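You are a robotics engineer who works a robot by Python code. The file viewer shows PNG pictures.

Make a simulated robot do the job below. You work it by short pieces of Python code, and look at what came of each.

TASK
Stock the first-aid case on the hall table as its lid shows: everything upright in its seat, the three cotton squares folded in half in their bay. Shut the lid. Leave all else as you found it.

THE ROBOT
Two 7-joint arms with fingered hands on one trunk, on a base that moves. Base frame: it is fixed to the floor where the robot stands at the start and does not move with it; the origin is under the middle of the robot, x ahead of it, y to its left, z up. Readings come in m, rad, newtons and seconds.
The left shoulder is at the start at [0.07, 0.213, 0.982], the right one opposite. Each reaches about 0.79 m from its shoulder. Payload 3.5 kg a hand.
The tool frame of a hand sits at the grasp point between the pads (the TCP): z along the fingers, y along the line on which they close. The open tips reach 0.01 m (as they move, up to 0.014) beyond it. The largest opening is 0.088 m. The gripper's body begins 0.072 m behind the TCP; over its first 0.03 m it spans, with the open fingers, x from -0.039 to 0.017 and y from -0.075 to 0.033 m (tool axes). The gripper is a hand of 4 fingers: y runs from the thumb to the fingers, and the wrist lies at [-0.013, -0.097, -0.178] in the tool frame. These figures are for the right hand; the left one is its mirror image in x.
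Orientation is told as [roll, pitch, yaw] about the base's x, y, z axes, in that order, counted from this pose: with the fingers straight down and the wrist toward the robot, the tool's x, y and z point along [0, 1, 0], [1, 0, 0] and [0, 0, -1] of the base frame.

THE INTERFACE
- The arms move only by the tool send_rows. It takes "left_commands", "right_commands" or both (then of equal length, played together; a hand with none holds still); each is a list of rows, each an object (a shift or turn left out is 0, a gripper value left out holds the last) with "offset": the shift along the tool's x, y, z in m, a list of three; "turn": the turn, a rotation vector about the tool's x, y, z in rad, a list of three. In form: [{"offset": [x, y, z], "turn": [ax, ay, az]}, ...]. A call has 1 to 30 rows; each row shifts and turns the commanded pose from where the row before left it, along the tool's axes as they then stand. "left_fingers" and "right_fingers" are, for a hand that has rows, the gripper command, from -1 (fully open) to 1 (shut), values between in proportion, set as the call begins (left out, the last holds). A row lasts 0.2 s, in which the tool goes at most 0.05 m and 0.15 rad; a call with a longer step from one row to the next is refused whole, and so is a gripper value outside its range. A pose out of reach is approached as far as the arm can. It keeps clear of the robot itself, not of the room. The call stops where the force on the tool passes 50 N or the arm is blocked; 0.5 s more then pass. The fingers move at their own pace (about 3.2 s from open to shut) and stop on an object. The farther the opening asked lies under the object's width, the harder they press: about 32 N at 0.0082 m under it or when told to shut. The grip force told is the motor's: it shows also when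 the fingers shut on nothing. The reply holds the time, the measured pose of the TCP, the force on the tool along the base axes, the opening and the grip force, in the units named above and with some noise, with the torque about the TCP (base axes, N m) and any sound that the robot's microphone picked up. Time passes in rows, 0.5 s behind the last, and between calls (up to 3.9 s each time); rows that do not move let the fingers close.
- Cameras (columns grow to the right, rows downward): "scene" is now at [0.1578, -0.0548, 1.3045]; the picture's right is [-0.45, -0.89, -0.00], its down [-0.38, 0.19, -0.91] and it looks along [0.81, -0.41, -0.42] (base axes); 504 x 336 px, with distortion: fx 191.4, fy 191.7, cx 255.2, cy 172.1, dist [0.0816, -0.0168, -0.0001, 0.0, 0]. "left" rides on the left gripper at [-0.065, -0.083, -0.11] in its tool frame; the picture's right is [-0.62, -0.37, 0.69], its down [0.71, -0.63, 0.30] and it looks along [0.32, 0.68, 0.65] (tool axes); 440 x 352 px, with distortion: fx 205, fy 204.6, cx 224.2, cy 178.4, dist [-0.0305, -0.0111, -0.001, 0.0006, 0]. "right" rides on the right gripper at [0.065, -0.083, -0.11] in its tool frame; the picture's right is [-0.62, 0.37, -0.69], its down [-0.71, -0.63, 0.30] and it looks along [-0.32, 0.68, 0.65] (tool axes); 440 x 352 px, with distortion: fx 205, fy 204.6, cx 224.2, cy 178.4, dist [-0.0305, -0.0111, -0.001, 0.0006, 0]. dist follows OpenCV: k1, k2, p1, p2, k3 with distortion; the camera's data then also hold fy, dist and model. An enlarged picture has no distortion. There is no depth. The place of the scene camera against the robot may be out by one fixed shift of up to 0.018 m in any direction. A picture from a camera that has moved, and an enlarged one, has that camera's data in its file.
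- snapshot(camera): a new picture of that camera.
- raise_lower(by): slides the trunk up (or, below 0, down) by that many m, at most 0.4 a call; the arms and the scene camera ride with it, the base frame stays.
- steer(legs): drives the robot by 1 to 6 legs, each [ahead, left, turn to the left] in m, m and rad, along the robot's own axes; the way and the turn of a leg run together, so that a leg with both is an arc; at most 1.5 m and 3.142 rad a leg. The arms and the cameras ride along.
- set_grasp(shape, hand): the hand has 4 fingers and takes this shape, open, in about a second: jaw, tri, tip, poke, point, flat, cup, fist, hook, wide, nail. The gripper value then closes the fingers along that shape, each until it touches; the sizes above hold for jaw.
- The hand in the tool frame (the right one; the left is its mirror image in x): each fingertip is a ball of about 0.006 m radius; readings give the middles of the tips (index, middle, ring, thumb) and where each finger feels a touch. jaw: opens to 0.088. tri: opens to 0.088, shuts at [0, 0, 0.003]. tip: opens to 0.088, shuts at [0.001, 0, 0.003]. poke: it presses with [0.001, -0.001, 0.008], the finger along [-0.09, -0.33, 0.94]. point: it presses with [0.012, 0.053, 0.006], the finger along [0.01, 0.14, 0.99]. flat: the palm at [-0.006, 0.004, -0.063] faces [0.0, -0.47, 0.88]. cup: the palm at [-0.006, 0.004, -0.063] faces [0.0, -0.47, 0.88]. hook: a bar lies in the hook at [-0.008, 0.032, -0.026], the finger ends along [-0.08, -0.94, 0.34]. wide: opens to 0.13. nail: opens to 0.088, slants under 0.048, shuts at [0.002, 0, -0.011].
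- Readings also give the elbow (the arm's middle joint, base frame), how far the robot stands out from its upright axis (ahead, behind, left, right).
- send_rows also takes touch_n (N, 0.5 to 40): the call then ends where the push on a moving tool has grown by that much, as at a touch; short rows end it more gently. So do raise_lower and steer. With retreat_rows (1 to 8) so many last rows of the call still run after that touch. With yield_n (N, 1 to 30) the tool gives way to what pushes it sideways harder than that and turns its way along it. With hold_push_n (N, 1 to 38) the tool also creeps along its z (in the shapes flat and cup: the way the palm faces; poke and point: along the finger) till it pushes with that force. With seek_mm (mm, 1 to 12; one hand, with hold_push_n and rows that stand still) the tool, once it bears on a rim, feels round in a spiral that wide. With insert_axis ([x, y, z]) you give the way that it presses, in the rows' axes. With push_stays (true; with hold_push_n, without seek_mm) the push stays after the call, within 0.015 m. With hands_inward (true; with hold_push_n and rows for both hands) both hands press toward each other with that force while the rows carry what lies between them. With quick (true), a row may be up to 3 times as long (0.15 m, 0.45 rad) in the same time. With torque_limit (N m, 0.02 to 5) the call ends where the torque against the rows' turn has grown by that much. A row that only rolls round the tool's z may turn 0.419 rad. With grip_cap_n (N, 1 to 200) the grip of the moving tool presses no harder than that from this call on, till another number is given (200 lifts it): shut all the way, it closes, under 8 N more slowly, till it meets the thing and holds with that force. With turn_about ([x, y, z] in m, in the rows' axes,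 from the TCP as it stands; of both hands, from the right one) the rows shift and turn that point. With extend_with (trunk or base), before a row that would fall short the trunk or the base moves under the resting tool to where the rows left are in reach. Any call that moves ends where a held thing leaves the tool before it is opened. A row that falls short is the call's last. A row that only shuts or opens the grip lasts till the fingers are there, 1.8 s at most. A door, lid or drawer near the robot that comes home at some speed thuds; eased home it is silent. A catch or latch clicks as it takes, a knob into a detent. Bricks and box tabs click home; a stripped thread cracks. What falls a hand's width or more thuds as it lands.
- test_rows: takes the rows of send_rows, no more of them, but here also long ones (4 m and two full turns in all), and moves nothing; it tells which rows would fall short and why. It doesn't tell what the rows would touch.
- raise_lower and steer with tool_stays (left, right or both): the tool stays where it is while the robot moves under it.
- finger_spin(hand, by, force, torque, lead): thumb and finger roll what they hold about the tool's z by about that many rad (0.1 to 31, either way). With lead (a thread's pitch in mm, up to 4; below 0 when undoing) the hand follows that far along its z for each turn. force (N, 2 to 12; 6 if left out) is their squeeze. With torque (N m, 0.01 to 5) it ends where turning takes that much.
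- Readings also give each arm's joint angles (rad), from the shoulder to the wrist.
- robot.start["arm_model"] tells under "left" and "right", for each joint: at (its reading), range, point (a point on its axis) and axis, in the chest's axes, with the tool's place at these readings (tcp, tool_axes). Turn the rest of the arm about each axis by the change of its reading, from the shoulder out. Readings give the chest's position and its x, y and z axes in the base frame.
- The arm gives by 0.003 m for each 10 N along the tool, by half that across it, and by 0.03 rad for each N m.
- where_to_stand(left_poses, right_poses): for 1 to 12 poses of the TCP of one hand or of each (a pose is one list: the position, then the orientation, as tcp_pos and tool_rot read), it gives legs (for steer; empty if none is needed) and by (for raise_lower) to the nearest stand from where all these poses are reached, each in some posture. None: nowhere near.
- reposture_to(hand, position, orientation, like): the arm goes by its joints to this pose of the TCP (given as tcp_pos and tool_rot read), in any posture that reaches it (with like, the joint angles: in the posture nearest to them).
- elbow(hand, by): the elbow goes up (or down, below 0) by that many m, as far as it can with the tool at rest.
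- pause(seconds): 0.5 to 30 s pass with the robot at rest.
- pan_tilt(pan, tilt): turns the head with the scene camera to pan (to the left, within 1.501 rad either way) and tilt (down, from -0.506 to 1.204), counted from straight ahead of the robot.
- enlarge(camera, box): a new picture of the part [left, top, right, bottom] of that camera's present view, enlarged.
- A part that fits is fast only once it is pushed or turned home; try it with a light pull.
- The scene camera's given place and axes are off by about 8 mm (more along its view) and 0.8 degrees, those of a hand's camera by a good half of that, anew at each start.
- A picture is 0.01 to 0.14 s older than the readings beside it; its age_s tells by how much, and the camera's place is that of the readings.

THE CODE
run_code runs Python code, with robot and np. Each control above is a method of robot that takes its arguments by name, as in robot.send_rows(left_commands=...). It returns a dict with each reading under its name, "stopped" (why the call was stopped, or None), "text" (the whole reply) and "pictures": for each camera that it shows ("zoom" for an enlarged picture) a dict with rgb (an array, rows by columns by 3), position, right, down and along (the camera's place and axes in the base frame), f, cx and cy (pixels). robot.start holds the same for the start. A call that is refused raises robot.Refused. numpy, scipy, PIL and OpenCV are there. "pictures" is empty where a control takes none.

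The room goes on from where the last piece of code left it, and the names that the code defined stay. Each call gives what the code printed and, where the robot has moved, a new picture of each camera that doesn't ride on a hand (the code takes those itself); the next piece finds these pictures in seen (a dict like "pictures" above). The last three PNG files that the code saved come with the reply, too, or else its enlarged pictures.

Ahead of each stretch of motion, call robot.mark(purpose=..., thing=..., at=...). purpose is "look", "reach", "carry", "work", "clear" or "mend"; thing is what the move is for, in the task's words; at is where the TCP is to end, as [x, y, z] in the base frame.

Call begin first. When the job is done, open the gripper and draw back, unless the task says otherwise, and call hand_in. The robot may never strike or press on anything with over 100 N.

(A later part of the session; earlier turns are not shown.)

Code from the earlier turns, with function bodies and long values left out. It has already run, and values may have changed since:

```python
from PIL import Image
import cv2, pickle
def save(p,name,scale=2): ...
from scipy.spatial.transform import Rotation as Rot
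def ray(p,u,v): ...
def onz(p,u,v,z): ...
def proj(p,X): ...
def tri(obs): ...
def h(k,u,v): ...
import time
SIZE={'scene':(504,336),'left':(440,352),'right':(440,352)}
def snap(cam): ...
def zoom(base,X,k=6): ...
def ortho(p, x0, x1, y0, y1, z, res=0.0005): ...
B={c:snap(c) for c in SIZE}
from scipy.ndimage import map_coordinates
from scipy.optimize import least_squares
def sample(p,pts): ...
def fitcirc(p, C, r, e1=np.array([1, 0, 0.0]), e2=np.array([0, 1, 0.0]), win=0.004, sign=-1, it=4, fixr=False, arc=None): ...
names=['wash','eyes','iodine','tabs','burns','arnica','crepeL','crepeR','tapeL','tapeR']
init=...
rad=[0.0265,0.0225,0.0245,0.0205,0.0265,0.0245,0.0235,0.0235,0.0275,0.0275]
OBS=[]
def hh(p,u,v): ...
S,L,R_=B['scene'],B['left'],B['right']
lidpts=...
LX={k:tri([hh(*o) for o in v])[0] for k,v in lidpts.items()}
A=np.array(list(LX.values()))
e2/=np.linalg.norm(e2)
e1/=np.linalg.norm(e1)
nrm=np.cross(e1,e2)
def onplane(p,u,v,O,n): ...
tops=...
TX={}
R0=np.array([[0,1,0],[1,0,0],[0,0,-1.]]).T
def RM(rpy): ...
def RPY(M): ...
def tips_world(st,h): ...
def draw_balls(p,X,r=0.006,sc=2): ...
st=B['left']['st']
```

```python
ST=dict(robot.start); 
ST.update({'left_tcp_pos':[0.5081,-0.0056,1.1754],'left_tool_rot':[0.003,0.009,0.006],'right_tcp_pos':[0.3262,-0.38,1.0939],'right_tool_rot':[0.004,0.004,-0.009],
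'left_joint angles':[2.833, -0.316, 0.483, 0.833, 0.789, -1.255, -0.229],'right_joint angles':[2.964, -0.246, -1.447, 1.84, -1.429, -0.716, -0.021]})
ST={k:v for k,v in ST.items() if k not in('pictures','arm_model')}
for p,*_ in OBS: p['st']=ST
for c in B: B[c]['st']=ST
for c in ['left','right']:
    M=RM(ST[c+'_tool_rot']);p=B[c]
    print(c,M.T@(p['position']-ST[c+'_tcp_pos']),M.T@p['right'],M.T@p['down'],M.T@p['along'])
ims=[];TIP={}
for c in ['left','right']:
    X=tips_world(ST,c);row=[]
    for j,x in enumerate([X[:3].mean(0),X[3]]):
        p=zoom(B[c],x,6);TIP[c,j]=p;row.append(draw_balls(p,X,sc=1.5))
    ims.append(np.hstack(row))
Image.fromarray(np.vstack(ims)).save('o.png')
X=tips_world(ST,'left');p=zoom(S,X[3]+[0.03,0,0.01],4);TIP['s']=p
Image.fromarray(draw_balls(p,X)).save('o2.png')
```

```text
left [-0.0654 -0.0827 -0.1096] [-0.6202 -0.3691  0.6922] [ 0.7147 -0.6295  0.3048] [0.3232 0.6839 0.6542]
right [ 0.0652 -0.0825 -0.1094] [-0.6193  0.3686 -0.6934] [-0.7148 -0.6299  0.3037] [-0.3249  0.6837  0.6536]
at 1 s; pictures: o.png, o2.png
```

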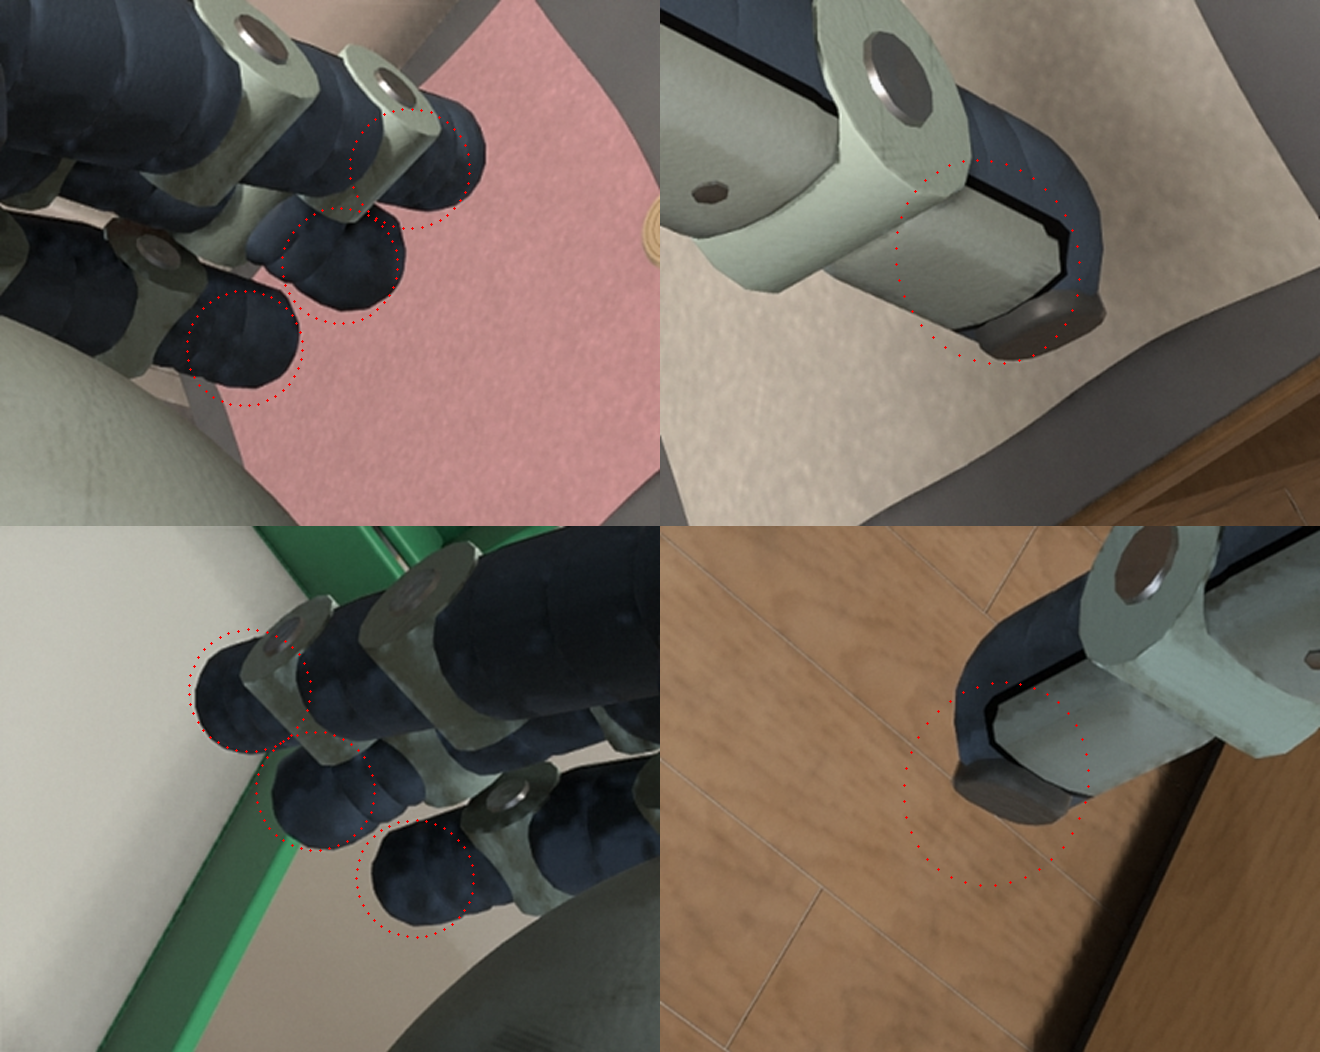

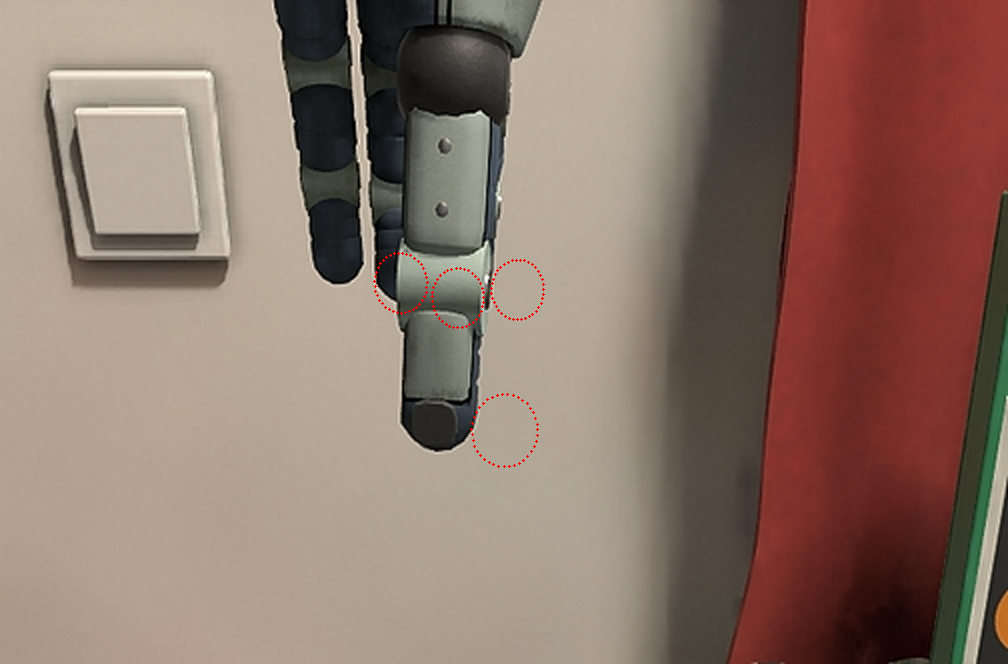

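```python
AM=robot.start['arm_model']
def fk(h,q,full=False):
    m=AM[h];Rr=np.eye(3);t=np.zeros(3);ax=[];pt=[]
    for i in range(7):
        a=np.array(m['axis'][i]);a/=np.linalg.norm(a);p=np.array(m['point'][i])
        ax.append(Rr@a);pt.append(Rr@p+t)
        th=q[i]-m['at'][i];K=np.array([[0,-a[2],a[1]],[a[2],0,-a[0]],[-a[1],a[0],0]])
        Ri=np.eye(3)+np.sin(th)*K+(1-np.cos(th))*K@K
        t=Rr@(p-Ri@p)+t;Rr=Rr@Ri
    X=Rr@np.array(m['tcp'])+t;M=Rr@np.array(m['tool_axes']).T
    if full: return X,M,np.array(ax),np.array(pt)
    return X,M
def chest(st): return np.array(st['chest position']),np.array(st['chest axes']).T
for h_ in['left','right']:
    X,M=fk(h_,ST[h_+'_joint angles']);c,C=chest(ST);print(c+C@X,RPY(C@M),ST[h_+'_tcp_pos'])
def jac_world(st,h):
    X,M,ax,pt=fk(h,st[h+'_joint angles'],True);c,C=chest(st)
    return (C@np.cross(ax,X-pt).T),(C@ax.T)
CAL={'scene':np.zeros(9),'left':np.zeros(13),'right':np.zeros(13)}
def toolerr(st,h,cal=None):
    cal=cal or CAL
    key='_J'+h
    if key not in st: st[key]=jac_world(st,h)
    Jv,Jw=st[key];dq=cal[h][6:13]
    return Jv@dq,Jw@dq
def corr(p,cal=None,extra=None):
    cal=cal or CAL
    c=p['cam'];k=cal[c];A=np.stack([p['right'],p['down'],p['along']],1)
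    u,_,vt=np.linalg.svd(A);A=u@vt
    pos=np.array(p['position'])+A@k[3:6];A2=A@Rot.from_rotvec(k[:3]).as_matrix()
    if c=='scene':
        pos=pos+chest(p['st'])[1]@k[6:9]
    else:
        dv,dw=toolerr(p['st'],c,cal);T=np.array(p['st'][c+'_tcp_pos']);Rw=Rot.from_rotvec(dw).as_matrix()
        pos=T+dv+Rw@(pos-T);A2=Rw@A2
    if extra is not None:
        pos=pos+extra[:3];A2=Rot.from_rotvec(extra[3:]).as_matrix()@A2
    q=dict(p);q.update(position=pos,right=A2[:,0],down=A2[:,1],along=A2[:,2]);return q
def truept(st,h,x,cal=None):
    dv,dw=toolerr(st,h,cal);T=np.array(st[h+'_tcp_pos']);return T+dv+Rot.from_rotvec(dw).as_matrix()@(x-T)
TOBS=[] # (pic, hand, told world point, u,v,sig)
def t15(u,v,ox,oy): return ((u-ox+0.5)/1.5-0.5,(v-oy+0.5)/1.5-0.5)
XL=tips_world(ST,'left');XR=tips_world(ST,'right')
for i,q in enumerate([(428,151),(349,255),(243,332)]): TOBS.append((TIP['left',0],'left',XL[i],*t15(*q,0,0),5))
TOBS.append((TIP['left',1],'left',XL[3],*t15(1008,243,660,0),12))
for i,q in enumerate([(253,694),(329,793),(428,870)]): TOBS.append((TIP['right',0],'right',XR[i],*t15(*q,0,526),5))
TOBS.append((TIP['right',1],'right',XR[3],*t15(1050,720,660,526),12))
TOBS.append((TIP['s'],'left',XL[3],438/2,414/2,2)); TOBS.append((TIP['s'],'left',XL[2],337/2,256/2,2))
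PTS={}
def posekey(p): return (p['cam'],)+tuple(np.round(p['position'],4))+tuple(np.round(p['along'],3))
def BA(verbose=True,zs=None):
    global CAL
    from scipy.sparse import lil_matrix
    cnt={}
    for o in OBS: cnt.setdefault(o[1],set()).add(posekey(o[0]))
    nm=sorted(k for k,v in cnt.items() if len(v)>=2);ob=[o for o in OBS if o[1] in nm]
    for n in nm:
        if n not in PTS: PTS[n]=tri([(corr(o[0]),o[2],o[3]) for o in ob if o[1]==n])[0]
    pk=sorted(set(posekey(o[0]) for o in ob));ip={k:i for i,k in enumerate(pk)};ix={n:i for i,n in enumerate(nm)}
    rep={}
    for o in ob: rep.setdefault(posekey(o[0]),o[0])
    XY=[]
    for o in ob:
        oo,d=ray(o[0],o[2],o[3]);A=np.stack([o[0]['right'],o[0]['down'],o[0]['along']],1);dd=np.linalg.solve(A,d);XY.append(dd[:2]/dd[2])
    XY=np.array(XY);oi=np.array([ip[posekey(o[0])] for o in ob]);oj=np.array([ix[o[1]] for o in ob]);w=np.array([o[0]['f']/o[4] for o in ob])
    x0=np.concatenate([CAL['scene'],CAL['left'],CAL['right'],np.zeros(6*len(pk)),np.ravel([PTS[n] for n in nm])])
    sg=np.r_[[0.009]*3,0.004,0.004,0.008,[0.009]*3,([0.005]*3+[0.003]*3+[0.003]*7)*2,([0.0006]*3+[0.0012]*3)*len(pk)]
    rings=[ix['ring_'+n] for n in names if 'ring_'+n in ix]
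    def un(x): return {'scene':x[:9],'left':x[9:22],'right':x[22:35]},x[35:35+6*len(pk)].reshape(-1,6),x[35+6*len(pk):].reshape(-1,3)
    def res(x,det=False):
        cal,ex,X=un(x)
        cs=[corr(rep[k],cal,ex[i]) for i,k in enumerate(pk)]
        O=np.array([c['position'] for c in cs]);A=np.array([[c['right'],c['down'],c['along']] for c in cs])
        cc=np.einsum('nij,nj->ni',A[oi],X[oj]-O[oi]);r1=(cc[:,:2]/cc[:,2:]-XY)*w[:,None]
        r2=[(proj(corr(p,cal),truept(p['st'],h,xx,cal))[0]-[u,v])/s for p,h,xx,u,v,s in TOBS]
        r3=(X[rings,2]-X[rings,2].mean())/0.0002
        r4=[(X[rings,2].mean()-zs[0])/zs[1]] if zs else []
        if det: return r1,np.array(r2)
        return np.r_[r1.ravel(),np.ravel(r2),r3,r4,x[:len(sg)]/sg]
    f=least_squares(res,x0,x_scale=0.002,loss='soft_l1',f_scale=2.5,max_nfev=15)
    cal,ex,X=un(f.x);CAL={k:v.copy() for k,v in cal.items()}
    for n in nm: PTS[n]=X[ix[n]].copy()
    if verbose:
        r1,r2=res(f.x,True);print('cost',f.cost,'rms',np.sqrt((r1**2).mean()),'tips',np.round(r2,1).ravel());print(CAL)
        for i,k in enumerate(pk): print(k[0],np.array(k[1:4]),ex[i]*1000,np.round(np.sqrt((r1[oi==i]**2).mean()),2),(oi==i).sum())
    return f
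f=BA()
for k,v in PTS.items(): print(k,v)
```

```text
[ 0.5059 -0.0043  1.1767] [0.0019 0.0068 0.0052] [0.5081, -0.0056, 1.1754]
[ 0.3237 -0.3787  1.0952] [ 0.0035  0.0017 -0.0088] [0.3262, -0.38, 1.0939]
cost 824.958989102376 rms 5.051626591926312 tips [-0.8  2.   0.4  1.   1.8  1.7 -0.2  0.6  1.  -1.9 -0.5 -1.9 -0.7 -0.6 -1.5  1.3  7.5 -2.2  7.8  0.5]
{'scene': array([-0.0012,  0.0012,  0.0004,  0.0027, -0.0001,  0.0028,  0.0021, -0.0027, -0.0018]), 'left': array([ 0.0005, -0.0003, -0.0009, -0.0012,  0.0004, -0.0002,  0.0012,  0.0016, -0.001 , -0.0015,  0.0005,  0.0011,  0.0006]), 'right': array([ 0.001 , -0.0008, -0.0002, -0.0011,  0.0014, -0.0026,  0.0007,  0.0005,  0.0006,  0.0005, -0.0014, -0.0003, -0.0006])}
left [ 0.4268 -0.0718  1.2855] [ 0.8063 -0.0447  1.0032 -0.587  -0.8746  0.1323] 0.61 13
right [ 0.2447 -0.3145  1.2039] [-2.3726 -0.1538  0.3524  0.613   0.0443  0.919 ] 5.47 20
scene [ 0.1563 -0.0015  1.2694] [ 1.5046 -0.7113 -1.2331 -0.3371  1.0283 -0.5821] 6.12 20
lid_arnica [ 0.9292 -0.3845  0.9314]
lid_burns [ 0.9047 -0.2824  0.94  ]
lid_crepeL [ 0.8954 -0.2818  0.8918]
lid_crepeR [ 0.8898 -0.3763  0.8941]
lid_eyes [ 0.9492 -0.3855  1.0323]
lid_iodine [ 0.9149 -0.2831  0.9879]
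lid_tabs [ 0.9387 -0.3847  0.9819]
lid_tapeL [ 0.8863 -0.2813  0.8433]
lid_tapeR [ 0.8806 -0.3757  0.8458]
lid_wash [ 0.9552 -0.2857  1.031 ]
ring_arnica [ 0.6766 -0.3539  0.7889]
ring_burns [ 0.6794 -0.2763  0.7873]
ring_crepeL [ 0.6204 -0.2747  0.7881]
ring_crepeR [ 0.6282 -0.356   0.782 ]
ring_eyes [ 0.7953 -0.3578  0.787 ]
ring_iodine [ 0.7388 -0.2782  0.7866]
ring_tabs [ 0.7358 -0.3559  0.7879]
ring_tapeL [ 0.5718 -0.2742  0.7808]
ring_tapeR [ 0.5669 -0.3533  0.7841]
ring_wash [ 0.7981 -0.2799  0.786 ]
at 1 s; pictures: none, as the robot has not moved
```

```python
import inspect
_ls=least_squares
def BA(verbose=True,zs=None,loss='linear'):
    global CAL
    cnt={}
    for o in OBS: cnt.setdefault(o[1],set()).add(posekey(o[0]))
    nm=sorted(k for k,v in cnt.items() if len(v)>=2);ob=[o for o in OBS if o[1] in nm]
    for n in nm:
        if n not in PTS: PTS[n]=tri([(corr(o[0]),o[2],o[3]) for o in ob if o[1]==n])[0]
    pk=sorted(set(posekey(o[0]) for o in ob));ip={k:i for i,k in enumerate(pk)};ix={n:i for i,n in enumerate(nm)}
    rep={}
    for o in ob: rep.setdefault(posekey(o[0]),o[0])
    XY=[]
    for o in ob:
        oo,d=ray(o[0],o[2],o[3]);A=np.stack([o[0]['right'],o[0]['down'],o[0]['along']],1);dd=np.linalg.solve(A,d);XY.append(dd[:2]/dd[2])
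    XY=np.array(XY);oi=np.array([ip[posekey(o[0])] for o in ob]);oj=np.array([ix[o[1]] for o in ob]);w=np.array([o[0]['f']/o[4] for o in ob])
    x0=np.concatenate([CAL['scene'],CAL['left'],CAL['right'],np.zeros(6*len(pk)),np.ravel([PTS[n] for n in nm])])
    sg=np.r_[[0.009]*3,0.004,0.004,0.008,[0.009]*3,([0.005]*3+[0.003]*3+[0.003]*7)*2,([0.0006]*3+[0.0012]*3)*len(pk)]
    rings=[ix['ring_'+n] for n in names if 'ring_'+n in ix]
    def un(x): return {'scene':x[:9],'left':x[9:22],'right':x[22:35]},x[35:35+6*len(pk)].reshape(-1,6),x[35+6*len(pk):].reshape(-1,3)
    def res(x,det=False):
        cal,ex,X=un(x)
        cs=[corr(rep[k],cal,ex[i]) for i,k in enumerate(pk)]
        O=np.array([c['position'] for c in cs]);A=np.array([[c['right'],c['down'],c['along']] for c in cs])
        cc=np.einsum('nij,nj->ni',A[oi],X[oj]-O[oi]);r1=(cc[:,:2]/cc[:,2:]-XY)*w[:,None]
        r2=[(proj(corr(p,cal),truept(p['st'],h,xx,cal))[0]-[u,v])/s for p,h,xx,u,v,s in TOBS]
        r3=(X[rings,2]-X[rings,2].mean())/0.0002
        r4=[(X[rings,2].mean()-zs[0])/zs[1]] if zs else []
        if det: return r1,np.array(r2)
        return np.r_[r1.ravel(),np.ravel(r2),r3,r4,x[:len(sg)]/sg]
    f=least_squares(res,x0,x_scale=0.002,max_nfev=12)
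    if loss!='linear': f=least_squares(res,f.x,x_scale=0.002,max_nfev=8,loss=loss,f_scale=2.5)
    cal,ex,X=un(f.x);CAL={k:v.copy() for k,v in cal.items()}
    for n in nm: PTS[n]=X[ix[n]].copy()
    if verbose:
        r1,r2=res(f.x,True);print('cost',f.cost,'rms',np.sqrt((r1**2).mean()),'tips',np.round(r2,1).ravel());print(CAL)
        for i,k in enumerate(pk): print(k[0],np.array(k[1:4]),np.round(ex[i]*1000,1),np.round(np.sqrt((r1[oi==i]**2).mean()),2),(oi==i).sum())
        for o,r in zip(ob,r1):
            if np.abs(r).max()>4: print('outlier',o[0]['cam'],o[0]['position'],o[1],r)
    return f
f=BA()
for k,v in PTS.items(): print(k,v)
```

```text
cost 15.002969196247847 rms 0.1562462240440031 tips [-1.2  0.6 -0.1 -0.2  1.2  0.5 -0.3  0.3  1.5 -0.1 -0.2 -0.4 -0.7  0.6 -0.5  0.2 -0.3 -0.8  0.9  0.7]
{'scene': array([-0.0024,  0.0016,  0.0046,  0.0018, -0.0008,  0.0063,  0.0087, -0.0093, -0.0024]), 'left': array([ 0.0004,  0.002 , -0.0039, -0.0013,  0.0013,  0.0007,  0.0001, -0.0001,  0.0006, -0.0019,  0.0003,  0.0015,  0.0014]), 'right': array([ 0.0052, -0.0011, -0.0023, -0.0017,  0.001 , -0.0073,  0.0015, -0.0014,  0.0026,  0.0003, -0.0038, -0.0002, -0.0019])}
left [ 0.4268 -0.0718  1.2855] [ 0.2 -0.4  0.  -0.4 -0.2 -0.2] 0.19 13
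right [ 0.2447 -0.3145  1.2039] [-0.2  0.2  0.   0.1 -0.   0.4] 0.16 20
scene [ 0.1563 -0.0015  1.2694] [-0.   0.2 -0.1  0.1  0.   0.3] 0.13 20
lid_arnica [ 0.8802 -0.3673  0.9525]
lid_burns [ 0.8816 -0.2745  0.9529]
lid_crepeL [ 0.8735 -0.2743  0.906 ]
lid_crepeR [ 0.8718 -0.367   0.9059]
lid_eyes [ 0.8964 -0.3676  1.0467]
lid_iodine [ 0.8904 -0.2748  0.9994]
lid_tabs [ 0.8879 -0.3673  0.9997]
lid_tapeL [ 0.8654 -0.2742  0.8588]
lid_tapeR [ 0.8633 -0.3668  0.8588]
lid_wash [ 0.8982 -0.275   1.0466]
ring_arnica [ 0.6674 -0.3471  0.8018]
ring_burns [ 0.6691 -0.2712  0.8018]
ring_crepeL [ 0.6124 -0.27    0.8018]
ring_crepeR [ 0.6108 -0.346   0.8017]
ring_eyes [ 0.781  -0.3498  0.8017]
ring_iodine [ 0.7258 -0.2726  0.8018]
ring_tabs [ 0.7243 -0.3485  0.8017]
ring_tapeL [ 0.556  -0.2688  0.8017]
ring_tapeR [ 0.5542 -0.3446  0.8018]
ring_wash [ 0.7826 -0.2739  0.8018]
at 1 s; pictures: none, as the robot has not moved
```

```python
cS,cL,cR=[corr(B[c]) for c in ['scene','left','right']]
cm={'scene':cS,'left':cL,'right':cR}
def T2(v): return tri([hh(cm[o[0]['cam']],o[1],o[2]) for o in v])
for k,v in tops.items():
    TX[k],e=T2(v);print(k,TX[k],np.round(e,4))
misc={'blueFL':[(S,447,419),(L,648,541),(R_,10,28)],'blueFR':[(S,612,426),(L,860,396),(R_,177,222)],'blueBR':[(S,595,320),(L,677,254),(R_,322,160)],'blueBL':[(S,469,318),(L,539,381),(R_,201,7)],
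'lidTL':[(S,645,92),(R_,560,0)],'lidTR':[(S,882,87),(R_,686,222)],'caseFR':[(S,914,408),(R_,436,455)],'caseFL':[(S,652,405),(R_,241,240)],'tableFR':[(S,909,446),(R_,415,478)],'towel':[(S,573,217),(L,530,163),(R_,424,73)],
'pinkBR':[(S,461,247),(L,452,302)],'whiteBR':[(S,445,318),(L,519,404)],'whiteFR':[(S,415,424),(L,617,568)]}
for k,v in misc.items():
    X,e=T2(v);print(k,X,np.round(e,4))
ims=[]
for c,k in [('scene',4.5),('left',4)]:
    p=zoom(B[c],[0.9,-0.07,0.8],k);ims.append(cv2.resize(p['rgb'],(1008,int(1008*p['rgb'].shape[0]/p['rgb'].shape[1]))))
for n,(u,v) in {'boot':(565,500),'boot2':(608,502),'legL':(380,585),'legR':(695,594)}.items(): print(n,onz(*hh(cS,u,v),0.0))
for n,(u,v) in {'FL':(231,436),'FR':(908,445),'BL':(355,241),'B':(560,243)}.items(): print(n,onz(*hh(cS,u,v),0.765))
Image.fromarray(np.zeros((8,8,3),np.uint8)).save('o.png')
```

```text
wash [ 0.9886 -0.0394  0.84  ] [0.0019 0.0013 0.001 ]
eyes [0.9094 0.0299 0.8396] [0.0002 0.0002]
crepe1 [0.8178 0.0914 0.845 ] [0.0023 0.0023]
crepe2 [ 0.9848 -0.1063  0.8348] [0.0013 0.0018 0.0023]
burns [ 0.819  -0.0842  0.8317] [0.0015 0.0012 0.0006]
tabs [ 0.8336 -0.1764  0.8386] [0.002  0.0007 0.0013]
iodine [ 0.9808 -0.2313  0.834 ] [0.0018 0.0018]
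tape1 [ 0.9096 -0.2189  0.7999] [0.0007 0.0007]
blueFL [0.5204 0.0835 0.7765] [0.0023 0.0018 0.0017]
blueFR [ 0.5096 -0.1648  0.7751] [0.0004 0.0013 0.001 ]
blueBR [ 0.7567 -0.1786  0.7784] [0.002  0.0017 0.001 ]
blueBL [0.7726 0.0716 0.7732] [0.0016 0.0013 0.0004]
lidTL [ 0.9194 -0.2337  1.1164] [0.0029 0.0029]
lidTR [ 0.865  -0.5604  1.1235] [0.0002 0.0002]
caseFR [ 0.503  -0.5486  0.8288] [0.0014 0.0014]
caseFL [ 0.5275 -0.2214  0.8073] [0.0028 0.0028]
tableFR [ 0.4918 -0.5746  0.7644] [0.0034 0.0034]
towel [ 0.9999 -0.1557  0.8751] [0.0006 0.0005 0.001 ]
pinkBR [1.0387 0.1105 0.7835] [0.0021 0.0021]
whiteBR [0.7656 0.1178 0.7781] [0.0006 0.0006]
whiteFR [0.5147 0.1323 0.776 ] [0.0001 0.0001]
boot [ 0.7578 -0.1919  0.    ]
boot2 [ 0.7518 -0.3331  0.    ]
legL [0.5245 0.3607 0.    ]
legR [ 0.5013 -0.5209  0.    ]
FL [0.5078 0.3998 0.765 ]
FR [ 0.4891 -0.5724  0.765 ]
BL [1.0984 0.3908 0.765 ]
B [ 1.0876 -0.1447  0.765 ]
at 1 s; pictures: o.png
```

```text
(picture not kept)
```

```python
def ws(**k):
    try:
        r=robot.where_to_stand(**k);print({a:b for a,b in r.items() if a not in('pictures',)})
    except Exception as e: print('ERR',e)
ws(right_poses=[[0.99,-0.04,0.825,0,0,0],[0.78,-0.274,0.85,0,0,0],[0.556,-0.27,0.82,0,0,0]])
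ws(right_poses=[[0.99,-0.04,0.825,0,0,0],[0.78,-0.274,0.85,0,0,0],[0.556,-0.27,0.82,0,0,0],[0.98,-0.23,0.82,0,0,-0.8]])
ws(left_poses=[[0.99,-0.04,0.825,0,0,-0.8],[0.78,-0.274,0.85,0,0,-0.8],[0.98,-0.23,0.82,0,0,-1.3]])
ws(left_poses=[[1.03,0.24,0.775,0,0,0]],right_poses=[[0.82,0.24,0.775,0,0,0]])
ws(right_poses=[[1.1,-0.1,0.825,0,0,0]])
ws(right_poses=[[1.2,-0.1,0.825,0,0,0]])
for h_ in ['left','right']:
    X,M,ax,pt=fk(h_,np.zeros(7),True);print(X,M,ax,pt,sep='\n')
```

```text
{'stopped': None, 'text': 'legs: [[0.3, 0.15, 0.0], [0.0, 0.0, 0.262]]\nby: 0.0', 'legs': [[0.3, 0.15, 0.0], [0.0, 0.0, 0.262]], 'by': 0.0}
{'stopped': None, 'text': 'legs: [[0.3, 0.15, 0.0], [0.0, 0.0, 0.262]]\nby: 0.0', 'legs': [[0.3, 0.15, 0.0], [0.0, 0.0, 0.262]], 'by': 0.0}
{'stopped': None, 'text': 'legs: [[0.45, -0.225, 0.0]]\nby: 0.1', 'legs': [[0.45, -0.225, 0.0]], 'by': 0.1}
{'stopped': None, 'text': 'legs: [[0.375, 0.075, 0.0]]\nby: 0.0', 'legs': [[0.375, 0.075, 0.0]], 'by': 0.0}
{'stopped': None, 'text': 'legs: [[0.45, 0.0, 0.0], [0.0, 0.0, 0.262]]\nby: 0.0', 'legs': [[0.45, 0.0, 0.0], [0.0, 0.0, 0.262]], 'by': 0.0}
{'stopped': None, 'text': 'legs: [[0.45, 0.0, 0.0], [0.0, 0.0, 0.524]]\nby: 0.0', 'legs': [[0.45, 0.0, 0.0], [0.0, 0.0, 0.524]], 'by': 0.0}
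[ 0.04    0.2006 -0.7894]
[[ 0.0001  0.7998 -0.6003]
 [ 1.     -0.0006 -0.0006]
 [-0.0009 -0.6003 -0.7998]]
[[ 0.     -1.      0.0011]
 [ 1.     -0.      0.0019]
 [-0.002   0.001   1.    ]
 [ 0.      1.     -0.0011]
 [ 1.     -0.0001  0.002 ]
 [-0.0001 -1.      0.0009]
 [-0.0019  0.0009  1.    ]]
[[ 0.068   0.1465  0.0001]
 [ 0.068   0.214  -0.    ]
 [ 0.0682  0.2139 -0.0885]
 [ 0.0397  0.2137 -0.2952]
 [ 0.069   0.2134 -0.5167]
 [ 0.0692  0.2133 -0.589 ]
 [ 0.0693  0.2133 -0.6441]]
[ 0.04   -0.2001 -0.7888]
[[ 0.0001  0.8    -0.6001]
 [ 1.     -0.0008 -0.0009]
 [-0.0012 -0.6001 -0.7999]]
[[ 0.     -1.      0.0011]
 [-1.     -0.     -0.0021]
 [ 0.0021 -0.0012 -1.    ]
 [ 0.0001  1.     -0.0011]
 [-1.      0.0001 -0.0022]
 [-0.0001 -1.      0.0011]
 [ 0.0021 -0.0011 -1.    ]]
[[ 0.068  -0.1443  0.0005]
 [ 0.068  -0.2118  0.0006]
 [ 0.0681 -0.2119 -0.0879]
 [ 0.0396 -0.2122 -0.2945]
 [ 0.0691 -0.2123 -0.516 ]
 [ 0.0692 -0.2125 -0.5884]
 [ 0.0693 -0.2126 -0.6433]]
at 1 s; pictures: scene
```

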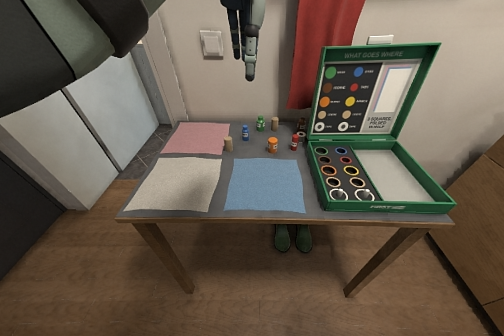

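```python
for n in names[:8]:
    o=[o for o in OBS if o[1]=='ring_'+n and o[0]['cam']=='right'][0];p=corr(o[0])
    f0=fitcirc(p,PTS['ring_'+n],rad[names.index(n)]-0.001,win=0.003)
    f=fitcirc(p,PTS['ring_'+n],f0[1]-0.0048,win=0.002,sign=1)
    print(n,round(f0[1],4),round(f[1],4))
def circ3(C,r,n=48):
    an=np.linspace(0,2*np.pi,n,endpoint=False);return np.array(C)+r*np.stack([np.cos(an),np.sin(an),0*an],1)
def overlay(p,curves,sc=2,col=(255,0,255)):
    im=cv2.resize(p['rgb'],None,fx=sc,fy=sc,interpolation=cv2.INTER_CUBIC).copy()
    for cv in curves:
        for q in (proj(p,cv)+0.5)*sc-0.5:
            if np.all(np.abs(q)<5000): cv2.circle(im,(int(round(q[0])),int(round(q[1]))),1,col,-1)
    return im
def elev(p,C,w=0.035,z0=0.755,z1=0.865,res=0.0002):
    # view on the upright plane through C that faces the camera
    d=np.array(C)-p['position'];d[2]=0;d/=np.linalg.norm(d);s=np.array([d[1],-d[0],0])
    a=np.arange(-w,w,res);z=np.arange(z1,z0,-res);ZZ,AA=np.meshgrid(z,a,indexing='ij')
    pts=np.array([C[0],C[1],0])+AA.reshape(-1,1)*s+ZZ.reshape(-1,1)*np.array([0,0,1.])
    uv=proj(p,pts).astype(np.float32).reshape(*ZZ.shape,2)
    im=cv2.remap(p['rgb'],uv[...,0],uv[...,1],cv2.INTER_CUBIC)
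    for zz in np.arange(np.ceil(z0*100)/100,z1,0.01):
        y=int((z1-zz)/res);cv2.line(im,(0,y),(12,y),(255,255,0),1);cv2.putText(im,'%.2f'%zz,(14,y+4),0,0.35,(255,255,0),1)
    for aa in np.arange(-0.03,0.031,0.01):
        x=int((aa+w)/res);cv2.line(im,(x,0),(x,10),(255,255,0),1)
    return im
IZ={};ims=[]
for k in TX:
    IZ[k]=zoom(S,TX[k]-[0,0,0.03],6);ims.append(elev(corr(IZ[k]),TX[k]))
Image.fromarray(np.vstack([np.hstack(ims[:4]),np.hstack(ims[4:])])).save('o.png')
```

```text
wash 0.0255 0.0206
eyes 0.0215 0.0165
iodine 0.0234 0.0184
tabs 0.0195 0.0145
burns 0.0255 0.0206
arnica 0.0235 0.0185
crepeL 0.0224 0.0176
crepeR 0.0225 0.0176
at 1 s; pictures: o.png
```

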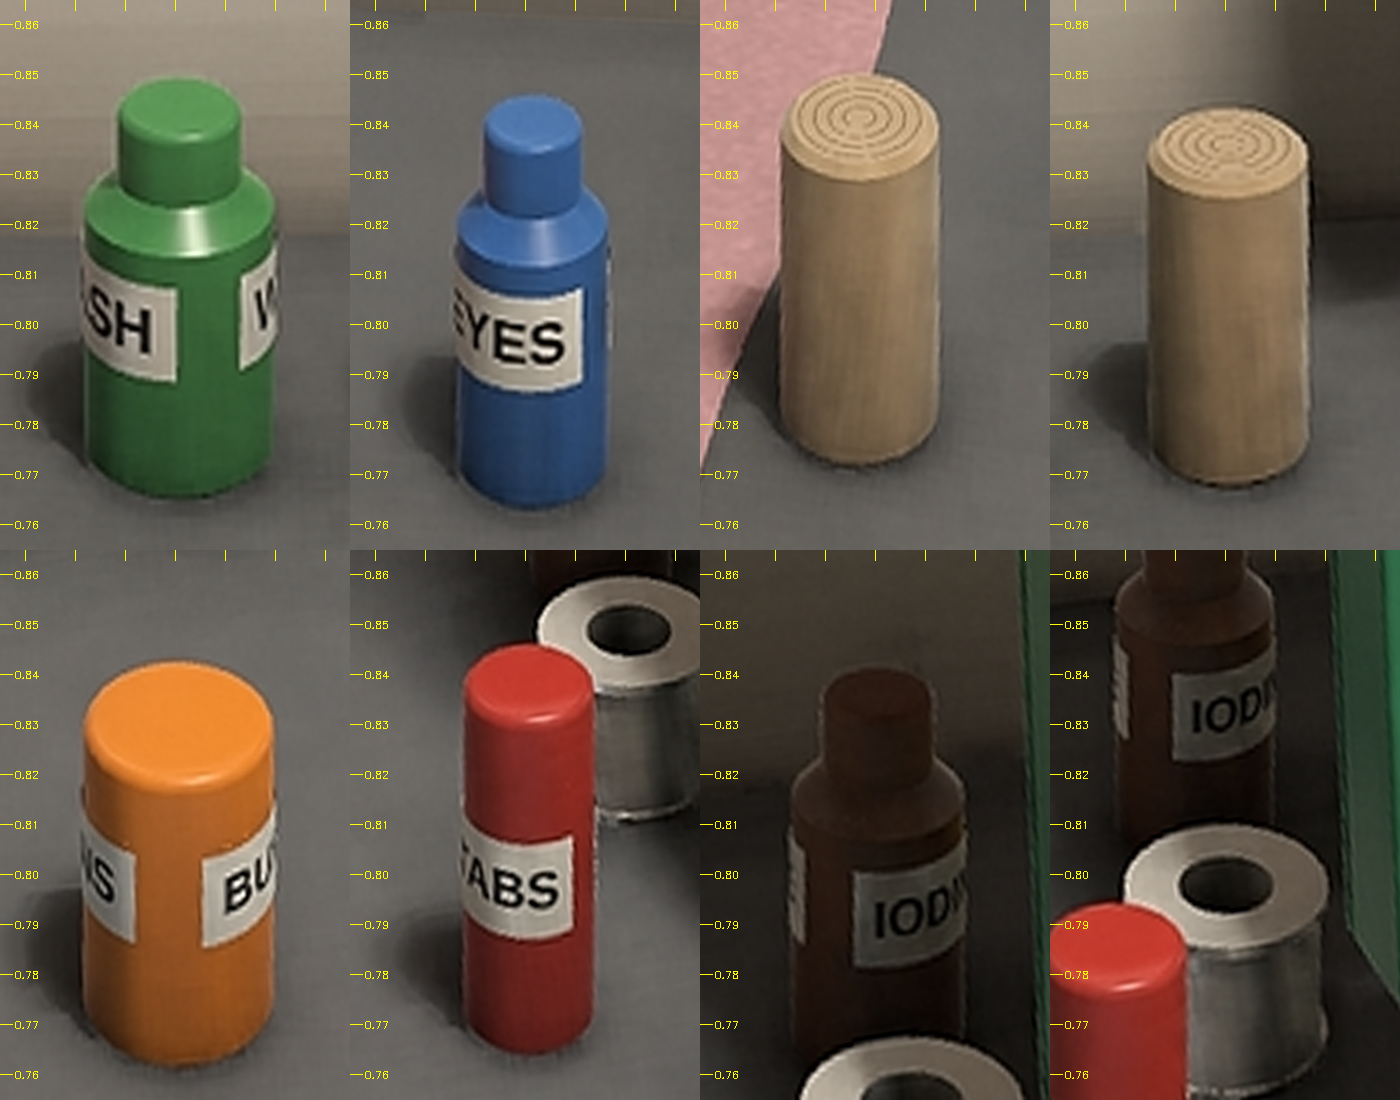

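```python
LIM={h:np.array(AM[h]['range']) for h in AM}
def ik(h,X,M,q0,it=60,center=0.15):
    q=np.array(q0,float);lo,hi=LIM[h].T;mid=(lo+hi)/2;hw=(hi-lo)/2
    for k in range(it):
        x,m,ax,pt=fk(h,q,True);Re=M@m.T
        w=Rot.from_matrix(Re).as_rotvec()
        e=np.r_[X-x,0.25*w];J=np.vstack([np.cross(ax,x-pt).T,0.25*ax.T])
        n=np.linalg.norm(e)
        if n>0.08: e*=0.08/n
        Ji=J.T@np.linalg.inv(J@J.T+1e-4*np.eye(6))
        g=-((q-mid)/hw)**5*center*(1 if k<it-12 else 0)
        dq=Ji@e+(np.eye(7)-Ji@J)@g
        q=np.clip(q+np.clip(dq,-0.3,0.3),lo+0.02,hi-0.02)
    x,m,ax,pt=fk(h,q,True)
    return q,np.linalg.norm(X-x)+0.25*np.linalg.norm(Rot.from_matrix(M@m.T).as_rotvec()),pt
SEEDS={'right':[[1.2,0.6,-0.3,1.2,0,-0.3,0],[0.6,1.2,-0.8,1.6,0,0,0],[2.0,0.5,-1.2,1.5,-0.8,-0.5,0]]}
SEEDS['left']=[[s[0],s[1],-s[2],s[3],s[4],s[5],-s[6]] for s in SEEDS['right']]
def reach(h,stand,X,rpy):
    bx,by,th,dz=stand;Rb=Rot.from_euler('z',th).as_matrix();c=np.array([bx,by,0.982+dz])
    best=None
    for s in SEEDS[h]:
        q,e,pt=ik(h,Rb.T@(np.array(X)-c),Rb.T@RM(rpy),s,it=40)
        lo,hi=LIM[h].T;mg=np.minimum(q-lo,hi-q).min()
        sc=(mg if e<0.002 else -e)
        if best is None or sc>best[0]: best=(sc,q,c+Rb@pt[3])
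        if sc>0.3: break
    return best
t=time.time()
tg={'wash':[0.989,-0.039,0.83],'eyes':[0.909,0.03,0.83],'crepe1':[0.818,0.091,0.83],'tabs':[0.834,-0.176,0.83],'iod':[0.98,-0.231,0.83],'sWash':[0.783,-0.274,0.87],'sArn':[0.667,-0.347,0.87],'sTapeL':[0.556,-0.269,0.83],'sTapeR':[0.554,-0.345,0.83]}
for stand in [(0.33,0.0,0,0.1),(0.33,0.05,0,0.2),(0.38,-0.1,0,0.15)]:
    print(stand)
    for h_ in ['right','left']:
        for k,X in tg.items():
            print(h_,k,[round(reach(h_,stand,X,[0,0,y])[0],2) for y in [-1.57,-1.05,-0.52,0,0.52,1.05,1.57]])
print(time.time()-t)
```

```text
(0.33, 0.0, 0, 0.1)
right wash [np.float64(-0.17), np.float64(-0.08), np.float64(-0.0), np.float64(0.23), np.float64(0.33), np.float64(0.39), np.float64(-0.05)]
right eyes [np.float64(-0.2), np.float64(-0.24), np.float64(-0.02), np.float64(0.21), np.float64(0.32), np.float64(0.34), np.float64(0.33)]
right crepe1 [np.float64(-0.33), np.float64(-0.25), np.float64(-0.07), np.float64(0.11), np.float64(0.28), np.float64(0.33), np.float64(0.3)]
right tabs [np.float64(0.17), np.float64(0.3), np.float64(0.44), np.float64(0.44), np.float64(0.52), np.float64(0.6), np.float64(0.63)]
right iod [np.float64(0.17), np.float64(0.23), np.float64(0.4), np.float64(0.51), np.float64(0.61), np.float64(0.65), np.float64(-0.12)]
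right sWash [np.float64(0.39), np.float64(0.38), np.float64(0.23), np.float64(0.24), np.float64(0.39), np.float64(0.55), np.float64(0.57)]
right sArn [np.float64(0.1), np.float64(-0.06), np.float64(-0.09), np.float64(-0.03), np.float64(0.16), np.float64(0.38), np.float64(0.45)]
right sTapeL [np.float64(-0.21), np.float64(-0.32), np.float64(-0.46), np.float64(-0.4), np.float64(-0.23), np.float64(-0.1), np.float64(0.02)]
right sTapeR [np.float64(-0.13), np.float64(-0.29), np.float64(-0.35), np.float64(-0.19), np.float64(-0.06), np.float64(0.11), np.float64(0.24)]
left wash [np.float64(-0.13), np.float64(0.26), np.float64(0.33), np.float64(0.13), np.float64(-0.2), np.float64(-0.21), np.float64(-0.19)]
left eyes [np.float64(0.48), np.float64(0.53), np.float64(0.52), np.float64(0.4), np.float64(0.22), np.float64(-0.09), np.float64(-0.25)]
left crepe1 [np.float64(0.65), np.float64(0.62), np.float64(0.47), np.float64(0.47), np.float64(0.34), np.float64(0.15), np.float64(-0.01)]
left tabs [np.float64(0.21), np.float64(0.28), np.float64(0.16), np.float64(-0.08), np.float64(-0.3), np.float64(-0.44), np.float64(-0.48)]
left iod [np.float64(-0.19), np.float64(-0.15), np.float64(-0.28), np.float64(-0.42), np.float64(-0.48), np.float64(-0.45), np.float64(-0.37)]
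left sWash [np.float64(-0.07), np.float64(-0.04), np.float64(-0.15), np.float64(-0.31), np.float64(-0.46), np.float64(-0.54), np.float64(-0.54)]
left sArn [np.float64(-0.18), np.float64(-0.21), np.float64(-0.29), np.float64(-0.37), np.float64(-0.4), np.float64(-0.58), np.float64(-0.58)]
left sTapeL [np.float64(-0.01), np.float64(-0.06), np.float64(-0.09), np.float64(-0.14), np.float64(-0.18), np.float64(-0.27), np.float64(-0.34)]
left sTapeR [np.float64(-0.18), np.float64(-0.22), np.float64(-0.26), np.float64(-0.33), np.float64(-0.35), np.float64(-0.38), np.float64(-0.44)]
(0.33, 0.05, 0, 0.2)
right wash [np.float64(-0.14), np.float64(-0.02), np.float64(0.11), np.float64(0.3), np.float64(0.39), np.float64(0.43), np.float64(-0.16)]
right eyes [np.float64(-0.15), np.float64(-0.17), np.float64(0.1), np.float64(0.29), np.float64(0.37), np.float64(0.38), np.float64(0.38)]
right crepe1 [np.float64(-0.3), np.float64(-0.16), np.float64(-0.01), np.float64(0.22), np.float64(0.35), np.float64(0.37), np.float64(0.33)]
right tabs [np.float64(0.27), np.float64(0.37), np.float64(0.5), np.float64(0.58), np.float64(0.66), np.float64(0.69), np.float64(0.61)]
right iod [np.float64(-0.01), np.float64(0.32), np.float64(0.47), np.float64(0.59), np.float64(0.7), np.float64(-0.0), np.float64(-0.2)]
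right sWash [np.float64(0.47), np.float64(0.48), np.float64(0.37), np.float64(0.41), np.float64(0.59), np.float64(0.61), np.float64(0.54)]
right sArn [np.float64(0.26), np.float64(0.13), np.float64(0.13), np.float64(0.24), np.float64(0.43), np.float64(0.49), np.float64(0.48)]
right sTapeL [np.float64(-0.04), np.float64(-0.11), np.float64(-0.11), np.float64(-0.06), np.float64(0.07), np.float64(0.22), np.float64(0.34)]
right sTapeR [np.float64(0.02), np.float64(-0.04), np.float64(-0.01), np.float64(0.14), np.float64(0.31), np.float64(0.44), np.float64(0.44)]
left wash [np.float64(-0.19), np.float64(-0.12), np.float64(-0.04), np.float64(-0.19), np.float64(-0.26), np.float64(-0.38), np.float64(-0.25)]
left eyes [np.float64(0.33), np.float64(0.39), np.float64(0.38), np.float64(0.38), np.float64(0.07), np.float64(-0.27), np.float64(-0.2)]
left crepe1 [np.float64(0.51), np.float64(0.58), np.float64(0.56), np.float64(0.43), np.float64(0.22), np.float64(-0.0), np.float64(-0.12)]
left tabs [np.float64(-0.11), np.float64(0.03), np.float64(-0.05), np.float64(-0.22), np.float64(-0.48), np.float64(-0.62), np.float64(-0.62)]
left iod [np.float64(-0.34), np.float64(-0.37), np.float64(-0.35), np.float64(-0.48), np.float64(-0.49), np.float64(-0.56), np.float64(-0.44)]
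left sWash [np.float64(-0.26), np.float64(-0.23), np.float64(-0.29), np.float64(-0.46), np.float64(-0.61), np.float64(-0.7), np.float64(-0.68)]
left sArn [np.float64(-0.33), np.float64(-0.34), np.float64(-0.38), np.float64(-0.48), np.float64(-0.58), np.float64(-0.61), np.float64(-0.7)]
left sTapeL [np.float64(-0.1), np.float64(-0.09), np.float64(-0.15), np.float64(-0.28), np.float64(-0.35), np.float64(-0.39), np.float64(-0.43)]
left sTapeR [np.float64(-0.3), np.float64(-0.29), np.float64(-0.36), np.float64(-0.47), np.float64(-0.54), np.float64(-0.56), np.float64(-0.59)]
(0.38, -0.1, 0, 0.15)
right wash [np.float64(-0.31), np.float64(-0.33), np.float64(-0.18), np.float64(0.09), np.float64(0.22), np.float64(0.24), np.float64(-0.0)]
right eyes [np.float64(-0.35), np.float64(-0.4), np.float64(-0.23), np.float64(-0.01), np.float64(0.17), np.float64(0.21), np.float64(0.17)]
right crepe1 [np.float64(-0.44), np.float64(-0.43), np.float64(-0.31), np.float64(-0.12), np.float64(0.06), np.float64(0.16), np.float64(0.14)]
right tabs [np.float64(-0.01), np.float64(0.1), np.float64(0.24), np.float64(0.41), np.float64(0.4), np.float64(0.53), np.float64(0.49)]
right iod [np.float64(-0.1), np.float64(0.1), np.float64(0.31), np.float64(0.43), np.float64(0.5), np.float64(0.54), np.float64(0.59)]
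right sWash [np.float64(0.27), np.float64(0.31), np.float64(0.13), np.float64(0.06), np.float64(0.14), np.float64(0.31), np.float64(0.52)]
right sArn [np.float64(-0.03), np.float64(-0.16), np.float64(-0.29), np.float64(-0.27), np.float64(-0.14), np.float64(-0.01), np.float64(0.18)]
right sTapeL [np.float64(-0.08), np.float64(-0.17), np.float64(-0.16), np.float64(-0.27), np.float64(-0.33), np.float64(-0.29), np.float64(-0.17)]
right sTapeR [np.float64(-0.2), np.float64(-0.27), np.float64(-0.18), np.float64(-0.31), np.float64(-0.25), np.float64(-0.15), np.float64(-0.07)]
left wash [np.float64(0.48), np.float64(0.52), np.float64(0.51), np.float64(0.42), np.float64(0.3), np.float64(-0.11), np.float64(-0.09)]
left eyes [np.float64(0.65), np.float64(0.71), np.float64(0.68), np.float64(0.62), np.float64(0.42), np.float64(0.24), np.float64(0.03)]
left crepe1 [np.float64(0.72), np.float64(0.5), np.float64(0.32), np.float64(0.27), np.float64(0.31), np.float64(0.36), np.float64(0.29)]
left tabs [np.float64(0.39), np.float64(0.43), np.float64(0.36), np.float64(0.16), np.float64(-0.04), np.float64(-0.19), np.float64(-0.31)]
left iod [np.float64(-0.05), np.float64(0.16), np.float64(0.16), np.float64(-0.09), np.float64(-0.35), np.float64(-0.48), np.float64(-0.33)]
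left sWash [np.float64(0.37), np.float64(0.35), np.float64(0.13), np.float64(-0.09), np.float64(-0.24), np.float64(-0.36), np.float64(-0.4)]
left sArn [np.float64(0.13), np.float64(-0.0), np.float64(-0.0), np.float64(-0.09), np.float64(-0.14), np.float64(-0.23), np.float64(-0.46)]
left sTapeL [np.float64(0.2), np.float64(0.34), np.float64(0.05), np.float64(-0.13), np.float64(-0.18), np.float64(-0.21), np.float64(-0.25)]
left sTapeR [np.float64(-0.0), np.float64(0.12), np.float64(-0.02), np.float64(-0.09), np.float64(-0.16), np.float64(-0.22), np.float64(-0.27)]
18.066956996917725
at 1 s; pictures: none, as the robot has not moved
```

```python
for x in [1.25,1.3,1.35,1.45]:
    ws(right_poses=[[x,-0.1,0.825,0,0,0]])
ws(right_poses=[[0.55,-0.2,0.825,0,0,0],[1.12,-0.1,0.85,0,0,0]],left_poses=[[1.12,0.1,0.85,0,0,0]])
p=zoom(S,[1.0,-0.2,0.95],2.5);save(p,'z1.png')
p=zoom(L,[1.0,-0.2,0.95],2.5);save(p,'z2.png')
p=zoom(R_,[1.0,-0.25,1.15],2);save(p,'z3.png')
```

```text
{'stopped': None, 'text': 'legs: [[0.45, 0.0, 0.0], [0.0, 0.0, 0.524]]\nby: 0.0', 'legs': [[0.45, 0.0, 0.0], [0.0, 0.0, 0.524]], 'by': 0.0}
{'stopped': None, 'text': 'legs: None\nby: None', 'legs': None, 'by': None}
{'stopped': None, 'text': 'legs: None\nby: None', 'legs': None, 'by': None}
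{'stopped': None, 'text': 'legs: None\nby: None', 'legs': None, 'by': None}
{'stopped': None, 'text': 'legs: None\nby: None', 'legs': None, 'by': None}
at 1 s; pictures: scene, z1.png, z2.png, z3.png
```

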